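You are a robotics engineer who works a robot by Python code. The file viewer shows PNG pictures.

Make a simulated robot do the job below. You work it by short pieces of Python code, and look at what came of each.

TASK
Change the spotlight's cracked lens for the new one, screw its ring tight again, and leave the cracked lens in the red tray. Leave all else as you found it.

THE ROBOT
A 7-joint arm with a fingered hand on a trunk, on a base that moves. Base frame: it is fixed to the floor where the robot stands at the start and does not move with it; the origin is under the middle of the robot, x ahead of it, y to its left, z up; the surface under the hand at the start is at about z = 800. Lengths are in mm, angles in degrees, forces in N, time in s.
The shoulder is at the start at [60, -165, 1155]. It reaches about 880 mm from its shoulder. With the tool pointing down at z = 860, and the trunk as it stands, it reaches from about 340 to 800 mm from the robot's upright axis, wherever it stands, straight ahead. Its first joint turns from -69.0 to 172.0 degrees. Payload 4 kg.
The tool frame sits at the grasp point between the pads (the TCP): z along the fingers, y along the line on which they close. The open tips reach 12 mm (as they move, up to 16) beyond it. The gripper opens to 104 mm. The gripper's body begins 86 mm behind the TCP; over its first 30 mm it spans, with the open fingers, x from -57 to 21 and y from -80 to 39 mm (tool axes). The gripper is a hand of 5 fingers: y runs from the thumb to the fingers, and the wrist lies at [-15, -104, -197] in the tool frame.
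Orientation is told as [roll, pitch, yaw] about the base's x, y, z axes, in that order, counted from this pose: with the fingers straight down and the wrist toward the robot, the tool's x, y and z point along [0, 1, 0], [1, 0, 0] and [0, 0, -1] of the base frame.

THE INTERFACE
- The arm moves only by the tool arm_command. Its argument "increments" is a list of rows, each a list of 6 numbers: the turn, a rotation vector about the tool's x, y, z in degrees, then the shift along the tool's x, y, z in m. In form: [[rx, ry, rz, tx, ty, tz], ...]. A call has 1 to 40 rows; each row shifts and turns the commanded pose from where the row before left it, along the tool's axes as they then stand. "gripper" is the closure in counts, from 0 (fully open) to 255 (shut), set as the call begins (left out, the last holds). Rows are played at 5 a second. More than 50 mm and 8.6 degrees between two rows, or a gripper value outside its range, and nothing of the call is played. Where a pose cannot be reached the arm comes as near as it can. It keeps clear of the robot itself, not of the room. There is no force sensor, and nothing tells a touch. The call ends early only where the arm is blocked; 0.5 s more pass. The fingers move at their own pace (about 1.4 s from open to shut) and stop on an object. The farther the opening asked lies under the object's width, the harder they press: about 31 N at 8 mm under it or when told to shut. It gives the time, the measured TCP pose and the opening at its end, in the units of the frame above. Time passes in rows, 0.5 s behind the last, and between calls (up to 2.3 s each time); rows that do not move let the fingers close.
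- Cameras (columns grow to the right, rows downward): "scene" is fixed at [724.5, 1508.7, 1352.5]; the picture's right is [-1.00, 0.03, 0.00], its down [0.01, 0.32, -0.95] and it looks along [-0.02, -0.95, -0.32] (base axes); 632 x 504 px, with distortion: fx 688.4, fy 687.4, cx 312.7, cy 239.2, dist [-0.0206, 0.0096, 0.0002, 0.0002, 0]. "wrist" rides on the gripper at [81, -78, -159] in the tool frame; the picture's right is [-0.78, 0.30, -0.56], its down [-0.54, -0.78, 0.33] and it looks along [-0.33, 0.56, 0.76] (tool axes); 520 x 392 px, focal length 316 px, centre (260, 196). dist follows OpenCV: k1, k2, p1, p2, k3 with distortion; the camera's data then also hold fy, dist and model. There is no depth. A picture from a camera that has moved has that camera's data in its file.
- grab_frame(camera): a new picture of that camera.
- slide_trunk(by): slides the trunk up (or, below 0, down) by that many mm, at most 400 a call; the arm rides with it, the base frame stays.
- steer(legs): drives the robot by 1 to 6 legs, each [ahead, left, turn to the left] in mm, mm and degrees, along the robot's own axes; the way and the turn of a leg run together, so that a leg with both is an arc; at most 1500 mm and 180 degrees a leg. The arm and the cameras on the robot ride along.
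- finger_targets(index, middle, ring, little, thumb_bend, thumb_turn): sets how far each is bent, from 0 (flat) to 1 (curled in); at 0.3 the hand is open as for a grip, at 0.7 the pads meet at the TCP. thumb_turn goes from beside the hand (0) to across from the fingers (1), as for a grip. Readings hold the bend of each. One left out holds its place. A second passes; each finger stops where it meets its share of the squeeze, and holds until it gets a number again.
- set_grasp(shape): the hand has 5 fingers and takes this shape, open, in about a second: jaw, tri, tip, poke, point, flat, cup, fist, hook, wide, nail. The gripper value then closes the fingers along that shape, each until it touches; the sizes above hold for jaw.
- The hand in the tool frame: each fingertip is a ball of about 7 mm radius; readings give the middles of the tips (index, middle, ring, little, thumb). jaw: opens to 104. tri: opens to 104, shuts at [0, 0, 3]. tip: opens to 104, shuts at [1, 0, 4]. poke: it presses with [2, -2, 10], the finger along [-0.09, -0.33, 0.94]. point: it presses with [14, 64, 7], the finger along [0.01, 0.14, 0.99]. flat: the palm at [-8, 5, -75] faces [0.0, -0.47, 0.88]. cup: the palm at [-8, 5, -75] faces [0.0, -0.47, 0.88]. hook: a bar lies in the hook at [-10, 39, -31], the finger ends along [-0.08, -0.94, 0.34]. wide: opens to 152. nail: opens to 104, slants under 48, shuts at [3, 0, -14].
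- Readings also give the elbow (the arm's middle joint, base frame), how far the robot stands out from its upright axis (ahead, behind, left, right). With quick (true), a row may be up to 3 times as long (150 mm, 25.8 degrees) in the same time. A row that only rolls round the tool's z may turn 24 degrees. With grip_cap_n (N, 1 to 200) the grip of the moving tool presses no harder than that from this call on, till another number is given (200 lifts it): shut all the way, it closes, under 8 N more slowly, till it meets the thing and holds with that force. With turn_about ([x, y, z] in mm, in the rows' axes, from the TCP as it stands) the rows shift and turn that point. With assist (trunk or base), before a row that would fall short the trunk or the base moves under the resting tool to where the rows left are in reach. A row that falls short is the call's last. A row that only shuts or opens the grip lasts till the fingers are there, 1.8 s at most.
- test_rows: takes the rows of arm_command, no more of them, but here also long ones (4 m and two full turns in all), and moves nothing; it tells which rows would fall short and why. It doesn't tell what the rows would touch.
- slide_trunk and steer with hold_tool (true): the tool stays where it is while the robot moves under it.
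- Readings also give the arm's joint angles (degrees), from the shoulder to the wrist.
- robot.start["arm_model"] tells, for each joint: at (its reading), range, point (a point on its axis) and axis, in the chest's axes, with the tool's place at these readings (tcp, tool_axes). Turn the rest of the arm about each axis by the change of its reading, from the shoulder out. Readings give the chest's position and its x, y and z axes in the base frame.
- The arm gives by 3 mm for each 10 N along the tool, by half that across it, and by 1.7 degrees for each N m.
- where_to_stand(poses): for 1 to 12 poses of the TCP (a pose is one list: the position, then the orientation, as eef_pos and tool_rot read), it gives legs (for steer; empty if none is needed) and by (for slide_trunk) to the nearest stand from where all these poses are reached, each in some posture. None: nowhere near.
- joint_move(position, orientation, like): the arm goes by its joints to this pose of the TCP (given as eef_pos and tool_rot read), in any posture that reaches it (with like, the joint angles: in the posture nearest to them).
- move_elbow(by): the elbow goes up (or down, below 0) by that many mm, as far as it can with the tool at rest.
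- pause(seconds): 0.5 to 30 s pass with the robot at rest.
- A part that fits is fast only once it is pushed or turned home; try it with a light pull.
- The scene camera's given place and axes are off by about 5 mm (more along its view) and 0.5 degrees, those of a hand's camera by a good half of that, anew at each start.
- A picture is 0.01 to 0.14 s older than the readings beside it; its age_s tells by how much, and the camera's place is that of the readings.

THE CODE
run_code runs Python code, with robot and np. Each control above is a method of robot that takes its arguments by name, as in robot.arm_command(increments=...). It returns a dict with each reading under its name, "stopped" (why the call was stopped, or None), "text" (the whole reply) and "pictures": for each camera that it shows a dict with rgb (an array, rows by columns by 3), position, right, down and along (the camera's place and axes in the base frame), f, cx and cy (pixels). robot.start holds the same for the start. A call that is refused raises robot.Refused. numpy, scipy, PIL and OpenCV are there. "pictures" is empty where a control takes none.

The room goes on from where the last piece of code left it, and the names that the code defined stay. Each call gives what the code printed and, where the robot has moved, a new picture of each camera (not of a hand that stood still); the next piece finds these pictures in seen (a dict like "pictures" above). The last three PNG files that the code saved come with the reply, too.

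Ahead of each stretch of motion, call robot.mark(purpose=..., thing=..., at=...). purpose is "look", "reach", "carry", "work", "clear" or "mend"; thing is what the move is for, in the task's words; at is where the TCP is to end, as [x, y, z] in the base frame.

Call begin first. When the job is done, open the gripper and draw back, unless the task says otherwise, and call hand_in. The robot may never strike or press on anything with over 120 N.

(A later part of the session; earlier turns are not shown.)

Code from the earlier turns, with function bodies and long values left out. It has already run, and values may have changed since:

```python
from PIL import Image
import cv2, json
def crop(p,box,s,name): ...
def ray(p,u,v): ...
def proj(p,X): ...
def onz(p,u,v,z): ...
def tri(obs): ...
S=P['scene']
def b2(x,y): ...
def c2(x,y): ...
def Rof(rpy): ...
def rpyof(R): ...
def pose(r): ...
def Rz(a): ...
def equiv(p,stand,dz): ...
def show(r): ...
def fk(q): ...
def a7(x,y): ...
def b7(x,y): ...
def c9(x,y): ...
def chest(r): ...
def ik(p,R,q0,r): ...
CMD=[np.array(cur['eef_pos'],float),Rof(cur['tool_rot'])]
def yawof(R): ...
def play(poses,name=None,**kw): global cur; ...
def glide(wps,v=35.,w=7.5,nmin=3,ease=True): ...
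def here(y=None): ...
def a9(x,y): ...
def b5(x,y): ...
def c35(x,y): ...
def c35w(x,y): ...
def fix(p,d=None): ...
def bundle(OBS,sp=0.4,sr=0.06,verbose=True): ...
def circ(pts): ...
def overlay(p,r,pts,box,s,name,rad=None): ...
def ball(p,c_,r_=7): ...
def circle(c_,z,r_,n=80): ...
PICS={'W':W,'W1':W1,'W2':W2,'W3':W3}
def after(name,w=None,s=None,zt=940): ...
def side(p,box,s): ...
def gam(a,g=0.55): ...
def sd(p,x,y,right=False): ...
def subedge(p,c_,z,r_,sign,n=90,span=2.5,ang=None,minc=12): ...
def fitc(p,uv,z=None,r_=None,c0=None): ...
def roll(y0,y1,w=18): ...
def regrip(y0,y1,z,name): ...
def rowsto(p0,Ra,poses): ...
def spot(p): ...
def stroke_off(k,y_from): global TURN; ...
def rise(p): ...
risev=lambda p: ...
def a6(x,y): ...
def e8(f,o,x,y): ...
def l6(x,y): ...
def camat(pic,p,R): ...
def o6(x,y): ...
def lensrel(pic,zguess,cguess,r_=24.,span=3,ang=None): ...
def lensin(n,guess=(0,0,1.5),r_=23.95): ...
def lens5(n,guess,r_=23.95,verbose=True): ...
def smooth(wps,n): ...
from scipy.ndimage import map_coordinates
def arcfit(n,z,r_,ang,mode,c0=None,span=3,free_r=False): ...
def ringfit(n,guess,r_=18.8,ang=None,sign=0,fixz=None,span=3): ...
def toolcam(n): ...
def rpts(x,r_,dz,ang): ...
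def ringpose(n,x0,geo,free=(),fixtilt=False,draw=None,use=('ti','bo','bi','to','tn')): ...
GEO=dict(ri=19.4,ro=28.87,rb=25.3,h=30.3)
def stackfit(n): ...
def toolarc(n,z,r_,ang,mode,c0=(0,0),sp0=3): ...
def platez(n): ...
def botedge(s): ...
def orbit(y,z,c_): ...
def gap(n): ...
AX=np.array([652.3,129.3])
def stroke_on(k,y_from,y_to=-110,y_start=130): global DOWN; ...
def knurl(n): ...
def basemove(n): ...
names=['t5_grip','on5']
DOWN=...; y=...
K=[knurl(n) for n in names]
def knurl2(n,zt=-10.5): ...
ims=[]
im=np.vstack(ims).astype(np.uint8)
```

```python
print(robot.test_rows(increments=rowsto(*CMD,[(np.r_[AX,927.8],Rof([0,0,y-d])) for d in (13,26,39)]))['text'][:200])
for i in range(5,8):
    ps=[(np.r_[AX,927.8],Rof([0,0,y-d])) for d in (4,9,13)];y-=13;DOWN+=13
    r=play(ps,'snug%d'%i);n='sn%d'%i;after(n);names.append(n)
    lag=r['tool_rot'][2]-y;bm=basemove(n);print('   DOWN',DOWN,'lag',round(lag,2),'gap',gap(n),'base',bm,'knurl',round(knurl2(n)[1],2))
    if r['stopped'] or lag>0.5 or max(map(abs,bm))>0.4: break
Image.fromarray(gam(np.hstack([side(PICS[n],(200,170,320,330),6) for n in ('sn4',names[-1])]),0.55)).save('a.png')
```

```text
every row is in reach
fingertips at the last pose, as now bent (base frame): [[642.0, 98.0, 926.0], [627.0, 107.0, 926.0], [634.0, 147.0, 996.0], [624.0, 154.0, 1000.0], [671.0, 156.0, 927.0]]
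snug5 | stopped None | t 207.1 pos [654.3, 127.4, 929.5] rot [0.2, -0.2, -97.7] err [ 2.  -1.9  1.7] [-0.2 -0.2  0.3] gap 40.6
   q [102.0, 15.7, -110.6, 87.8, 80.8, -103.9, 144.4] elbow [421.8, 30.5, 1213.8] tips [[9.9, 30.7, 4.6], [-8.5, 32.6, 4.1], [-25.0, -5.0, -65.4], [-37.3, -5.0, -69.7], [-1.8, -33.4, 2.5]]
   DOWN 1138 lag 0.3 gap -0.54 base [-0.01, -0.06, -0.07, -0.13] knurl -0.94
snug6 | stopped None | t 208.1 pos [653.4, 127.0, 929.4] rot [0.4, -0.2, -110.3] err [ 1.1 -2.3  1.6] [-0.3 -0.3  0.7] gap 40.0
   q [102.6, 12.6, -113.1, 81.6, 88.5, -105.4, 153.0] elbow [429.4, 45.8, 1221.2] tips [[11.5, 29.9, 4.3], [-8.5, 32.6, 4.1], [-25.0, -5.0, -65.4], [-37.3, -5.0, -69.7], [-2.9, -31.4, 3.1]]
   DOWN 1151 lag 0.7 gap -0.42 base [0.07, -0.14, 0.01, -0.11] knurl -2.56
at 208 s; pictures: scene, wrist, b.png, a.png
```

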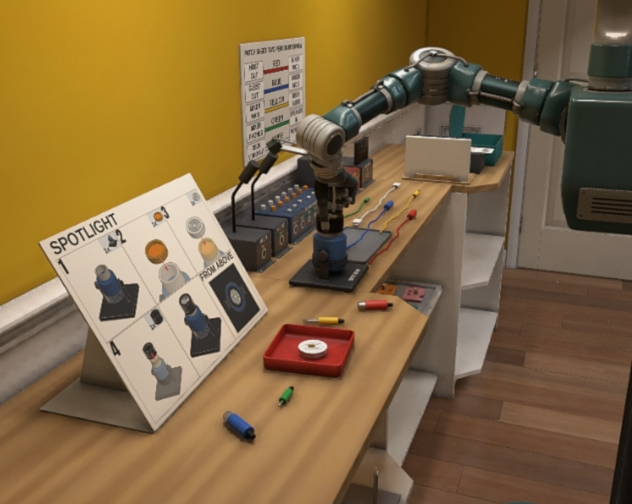

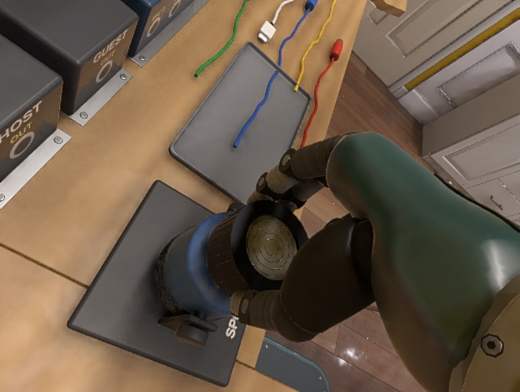

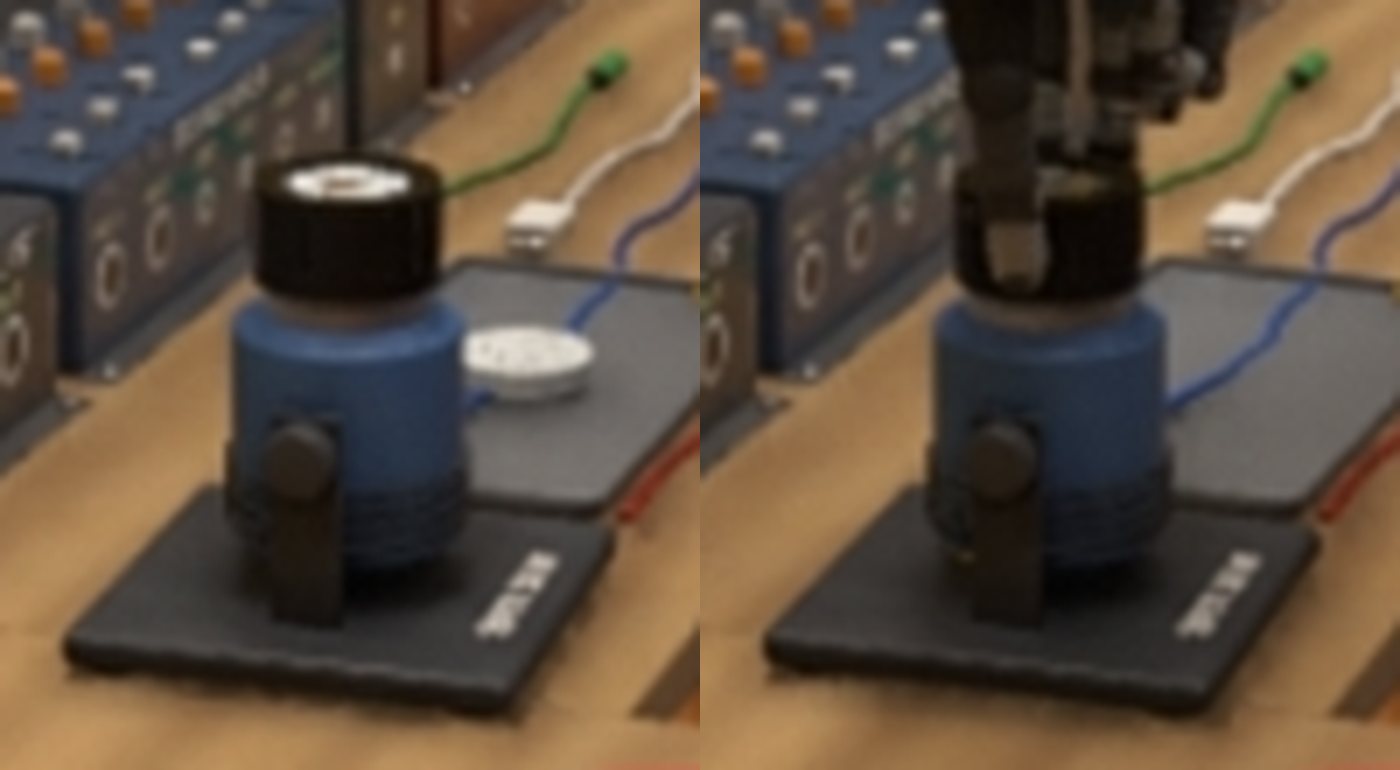

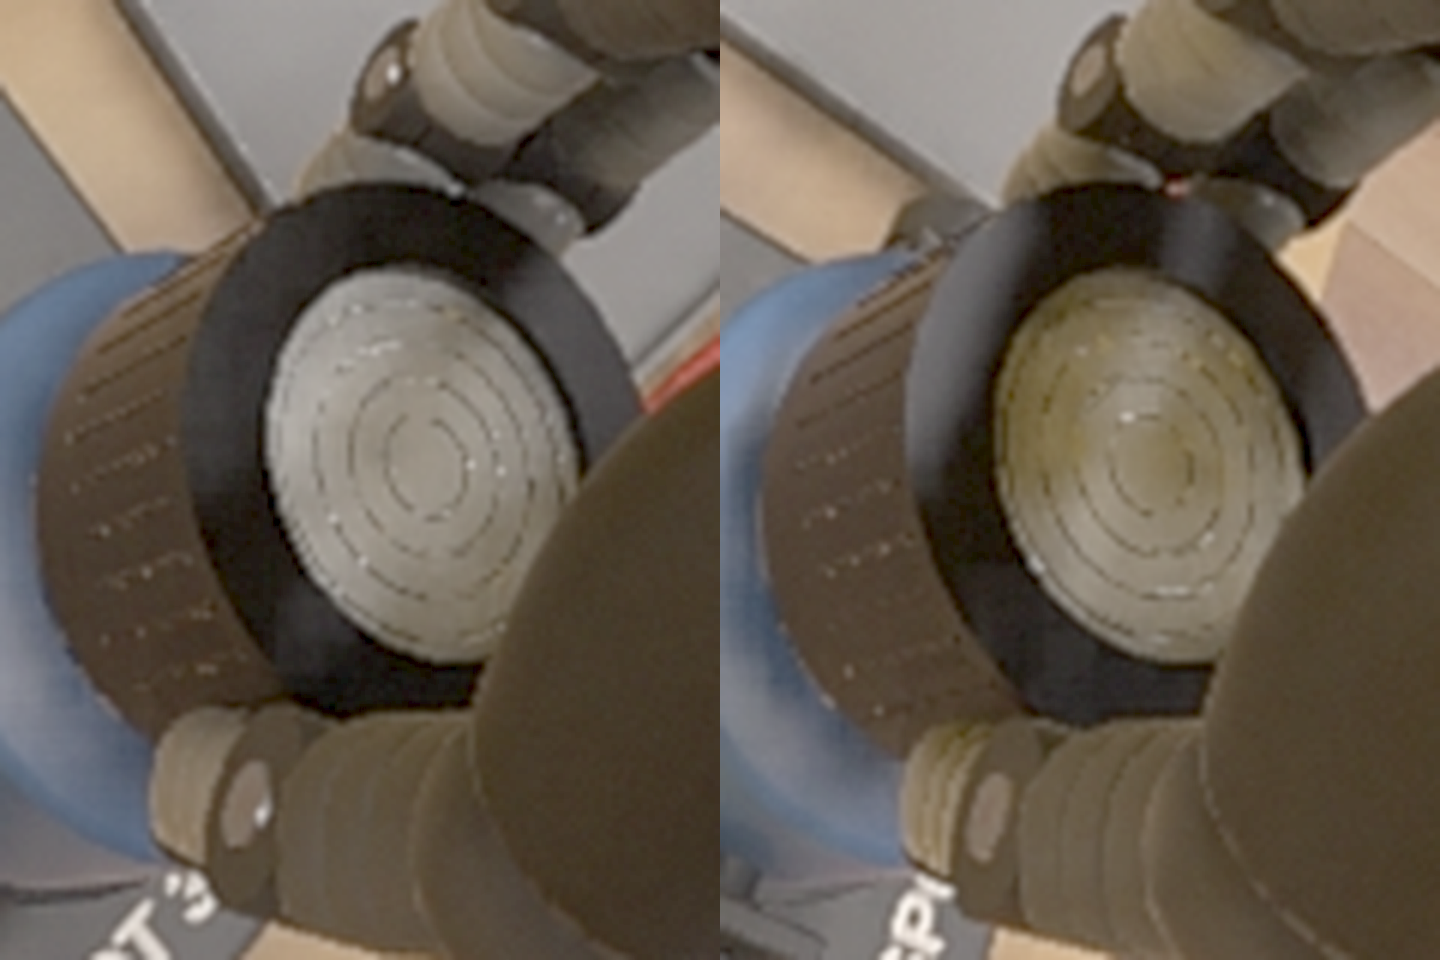

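```python
robot.mark(purpose='clear',thing="spotlight's ring",at=[545,130,1060])
ps=[(CMD[0].copy(),CMD[1].copy())]+glide([here(y),[*AX,965,y+3],[625,130,1020,-80],[545,130,1060,-40]],v=26,w=8)
print(len(ps),robot.test_rows(increments=rowsto(*CMD,ps))['text'][:100])
r=play(ps,'draw back',gripper=0)
after('end');print('gap',gap('end'),'base',basemove('end'))
crop(PICS['end'],(60,110,260,300),5.5,'a.png')
Image.fromarray(np.hstack([side(S,(250,180,420,390),4.5),side(PICS['end_s'],(250,180,420,390),4.5)])).save('b.png')
d=np.abs(cv2.GaussianBlur(S['rgb'].astype(np.float32),(3,3),0)-cv2.GaussianBlur(PICS['end_s']['rgb'].astype(np.float32),(3,3),0)).mean(2)
Image.fromarray(np.clip(d*5,0,255).astype(np.uint8)).resize((1264,1008)).save('c.png')
```

```text
14 every row is in reach
fingertips at the last pose, as now bent (base frame): [[574.0, 119.0, 1058.0]
draw back | stopped None | t 212.8 pos [544.4, 131.7, 1062.9] rot [0.0, -0.1, -40.3] err [-0.6  1.7  2.9] [-0.1 -0.1 -0.3] gap 104.3
   q [125.7, 43.3, -107.9, 127.8, 77.9, -86.9, 100.8] elbow [260.9, -66.9, 1300.1] tips [[9.0, 59.1, 2.6], [-8.1, 58.4, 4.1], [-24.5, -6.3, -56.9], [-36.1, -8.0, -61.9], [-0.7, -59.1, 2.0]]
gap 0.21 base [0.18, -0.15, -0.04, 0.12]
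at 213 s; pictures: scene, wrist, a.png, b.png, c.png
```

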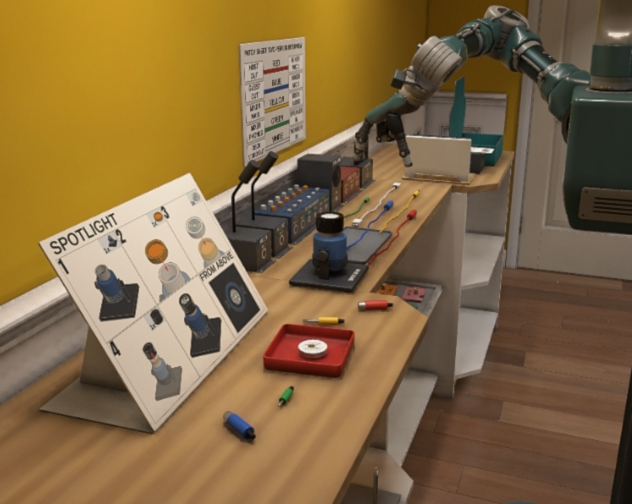

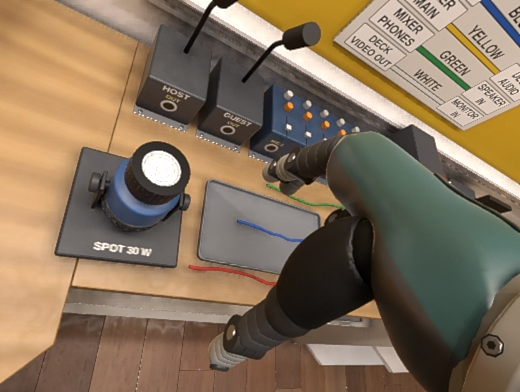

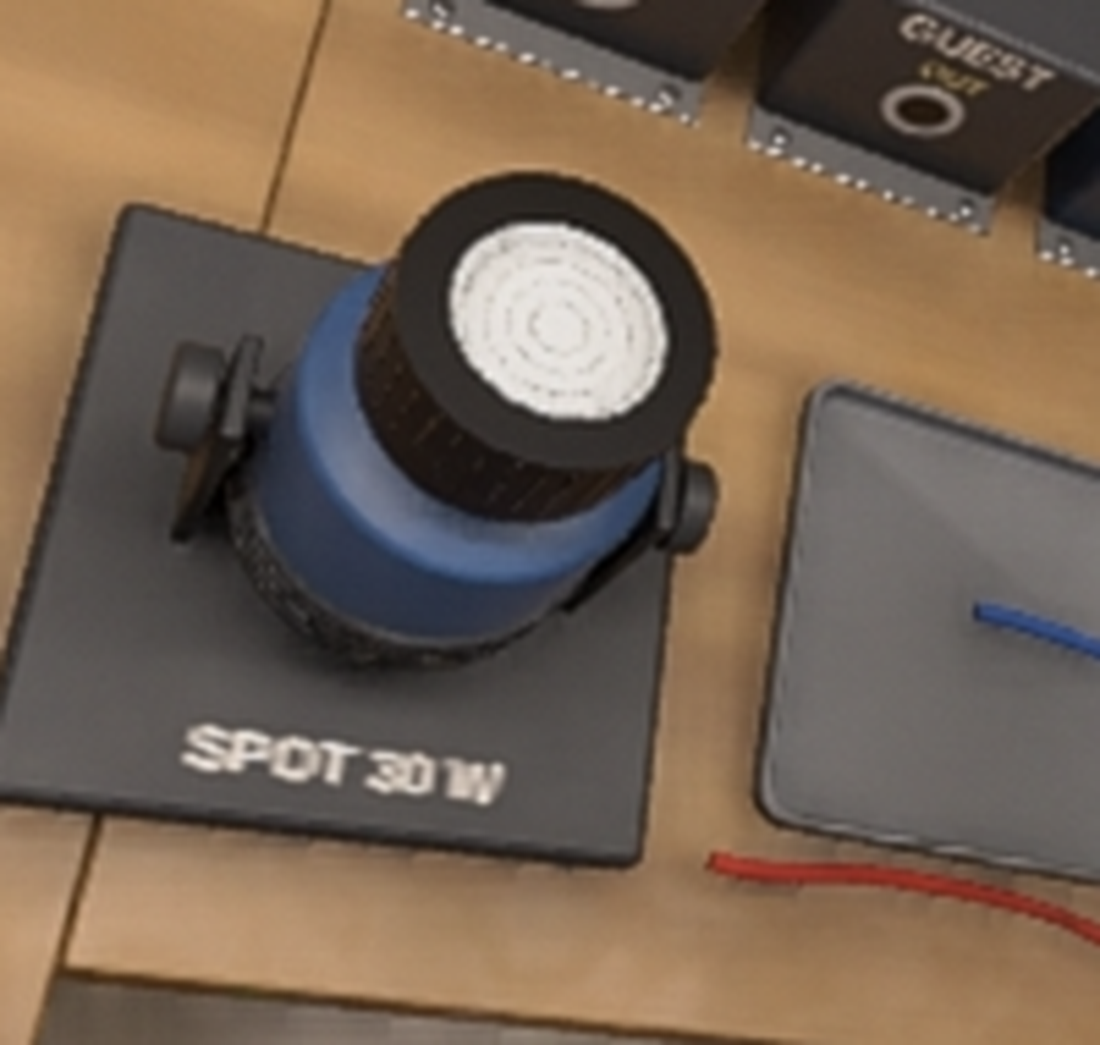

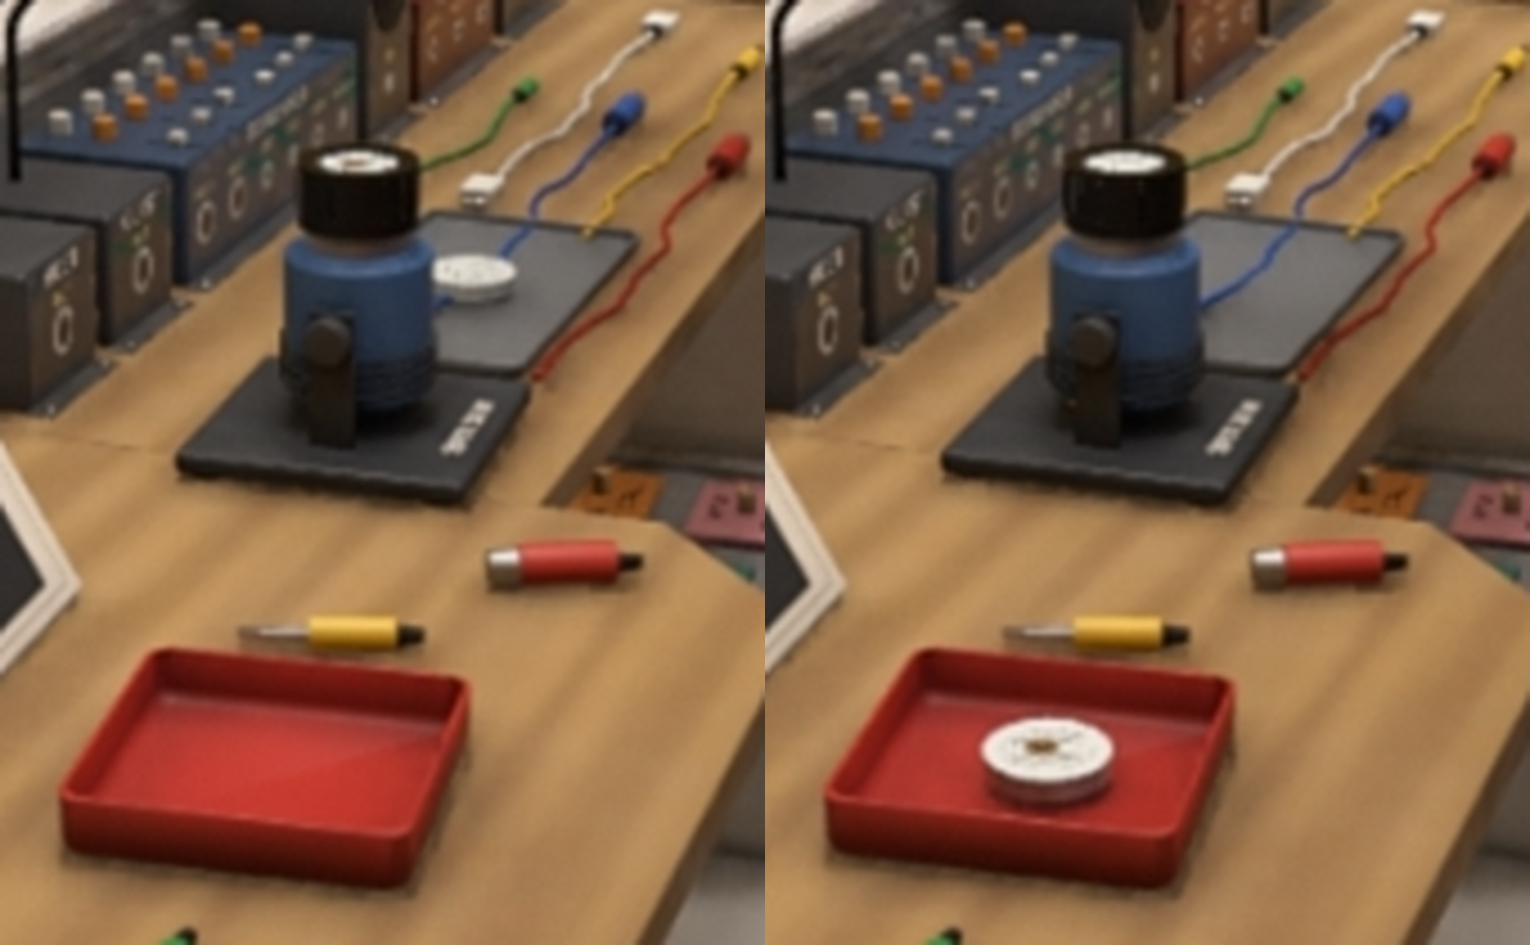

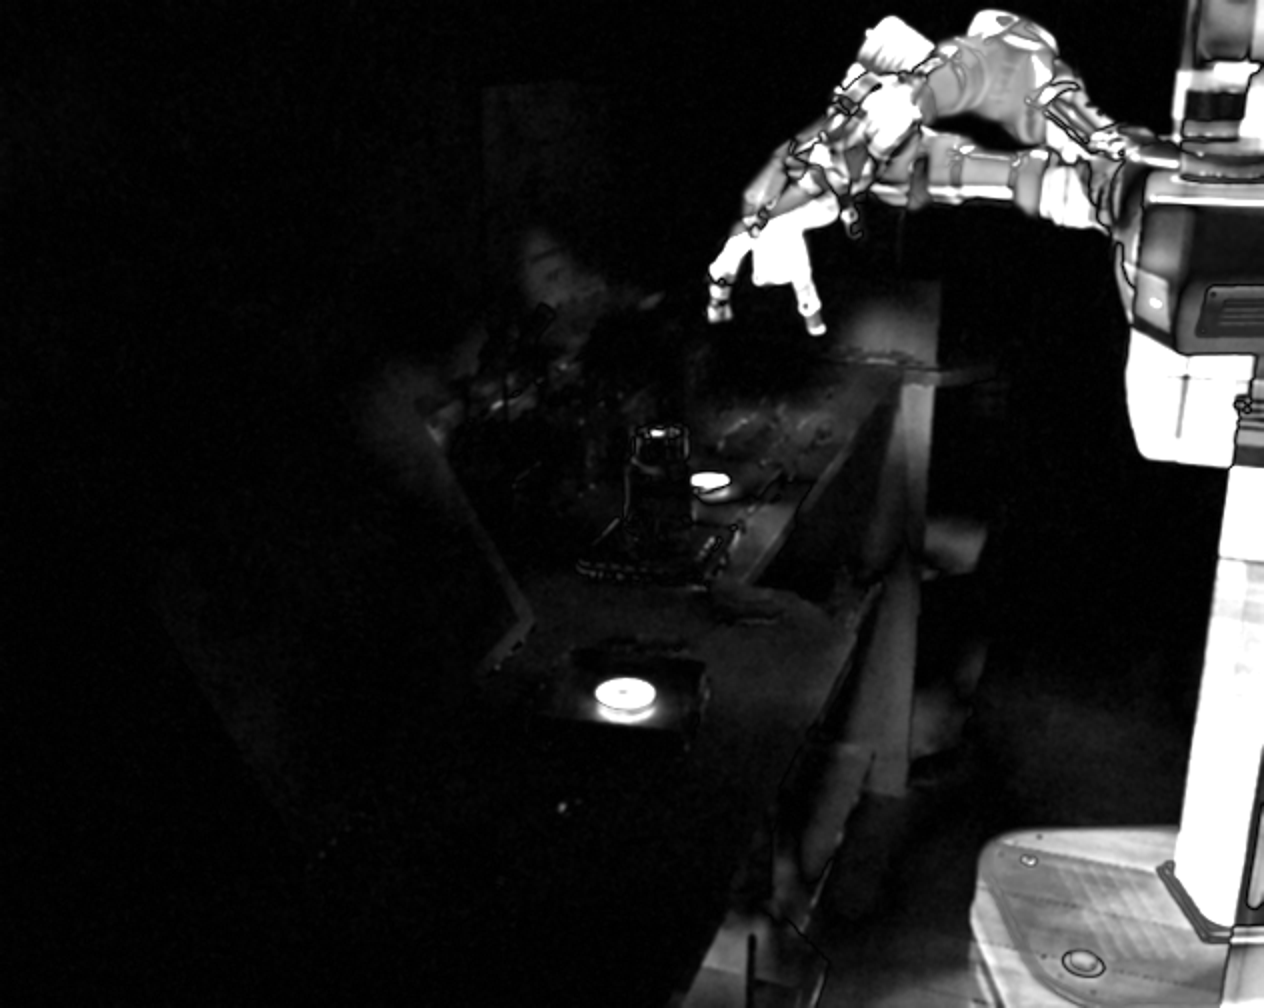

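```python
fr=[robot.grab_frame(camera='scene')['pictures']['scene'] for i in range(4)]
print([round((botedge(S)[1]-botedge(f)[1])/0.443,2) for f in fr])
def shift(A,B,box,mask=None):
    a=A[box[1]:box[3],box[0]:box[2]].mean(2).astype(np.float32);b=B[box[1]:box[3],box[0]:box[2]].mean(2).astype(np.float32)
    w_=np.eye(2,3,dtype=np.float32);cv2.findTransformECC(a,b,w_,cv2.MOTION_TRANSLATION,(3,200,1e-6),None,1);return np.round(w_[:,2],2).tolist()
E=np.mean([f['rgb'] for f in fr],0)
for nm,box in dict(ringtop=(313,208,347,222),ringbottom=(313,224,347,235),body=(310,234,350,262),ref=(340,325,360,375)).items():
    print(nm,shift(S['rgb'],E,box))
Image.fromarray(np.hstack([side(S,(308,205,352,245),16),side({'rgb':E.astype(np.uint8)},(308,205,352,245),16)])).save('a.png')
```

```text
[np.float64(0.24), np.float64(0.23), np.float64(0.18), np.float64(0.2)]
ringtop [0.25, 0.05000000074505806]
ringbottom [0.28999999165534973, -0.23000000417232513]
body [0.4300000071525574, 0.009999999776482582]
ref [0.03999999910593033, -0.029999999329447746]
at 213 s; pictures: a.png
```

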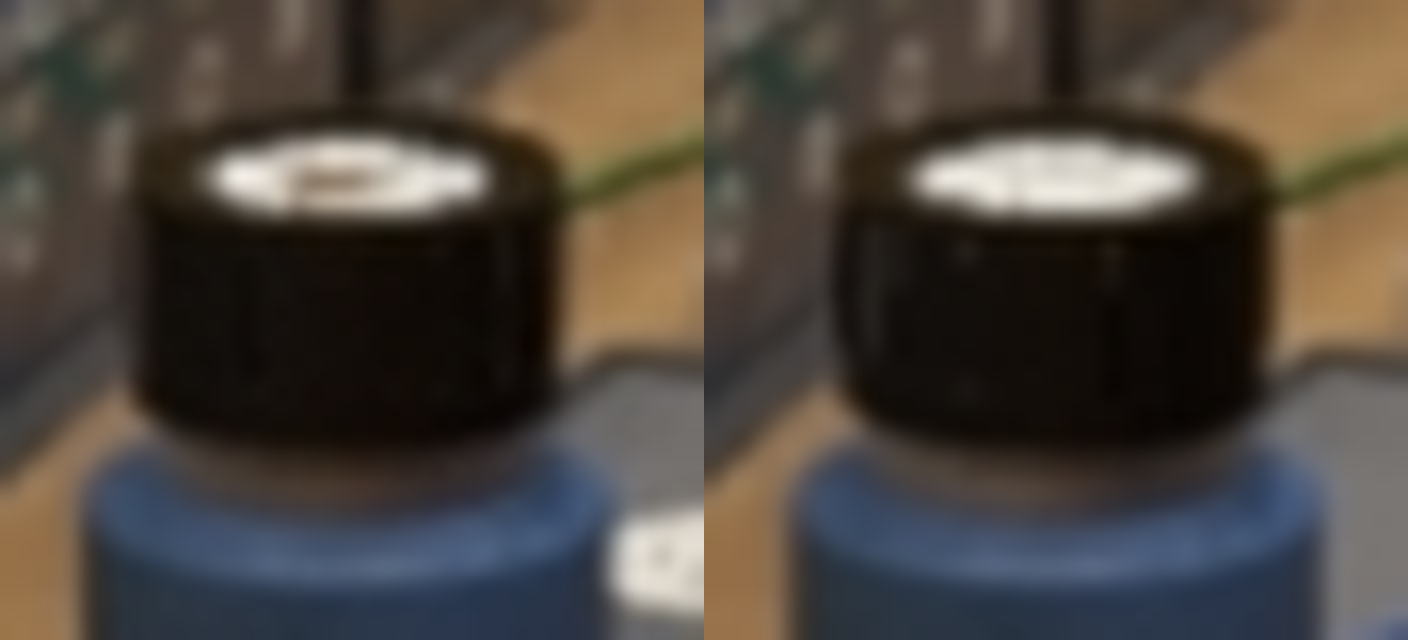

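Request:
hand_in()

```text
Handed in.
```

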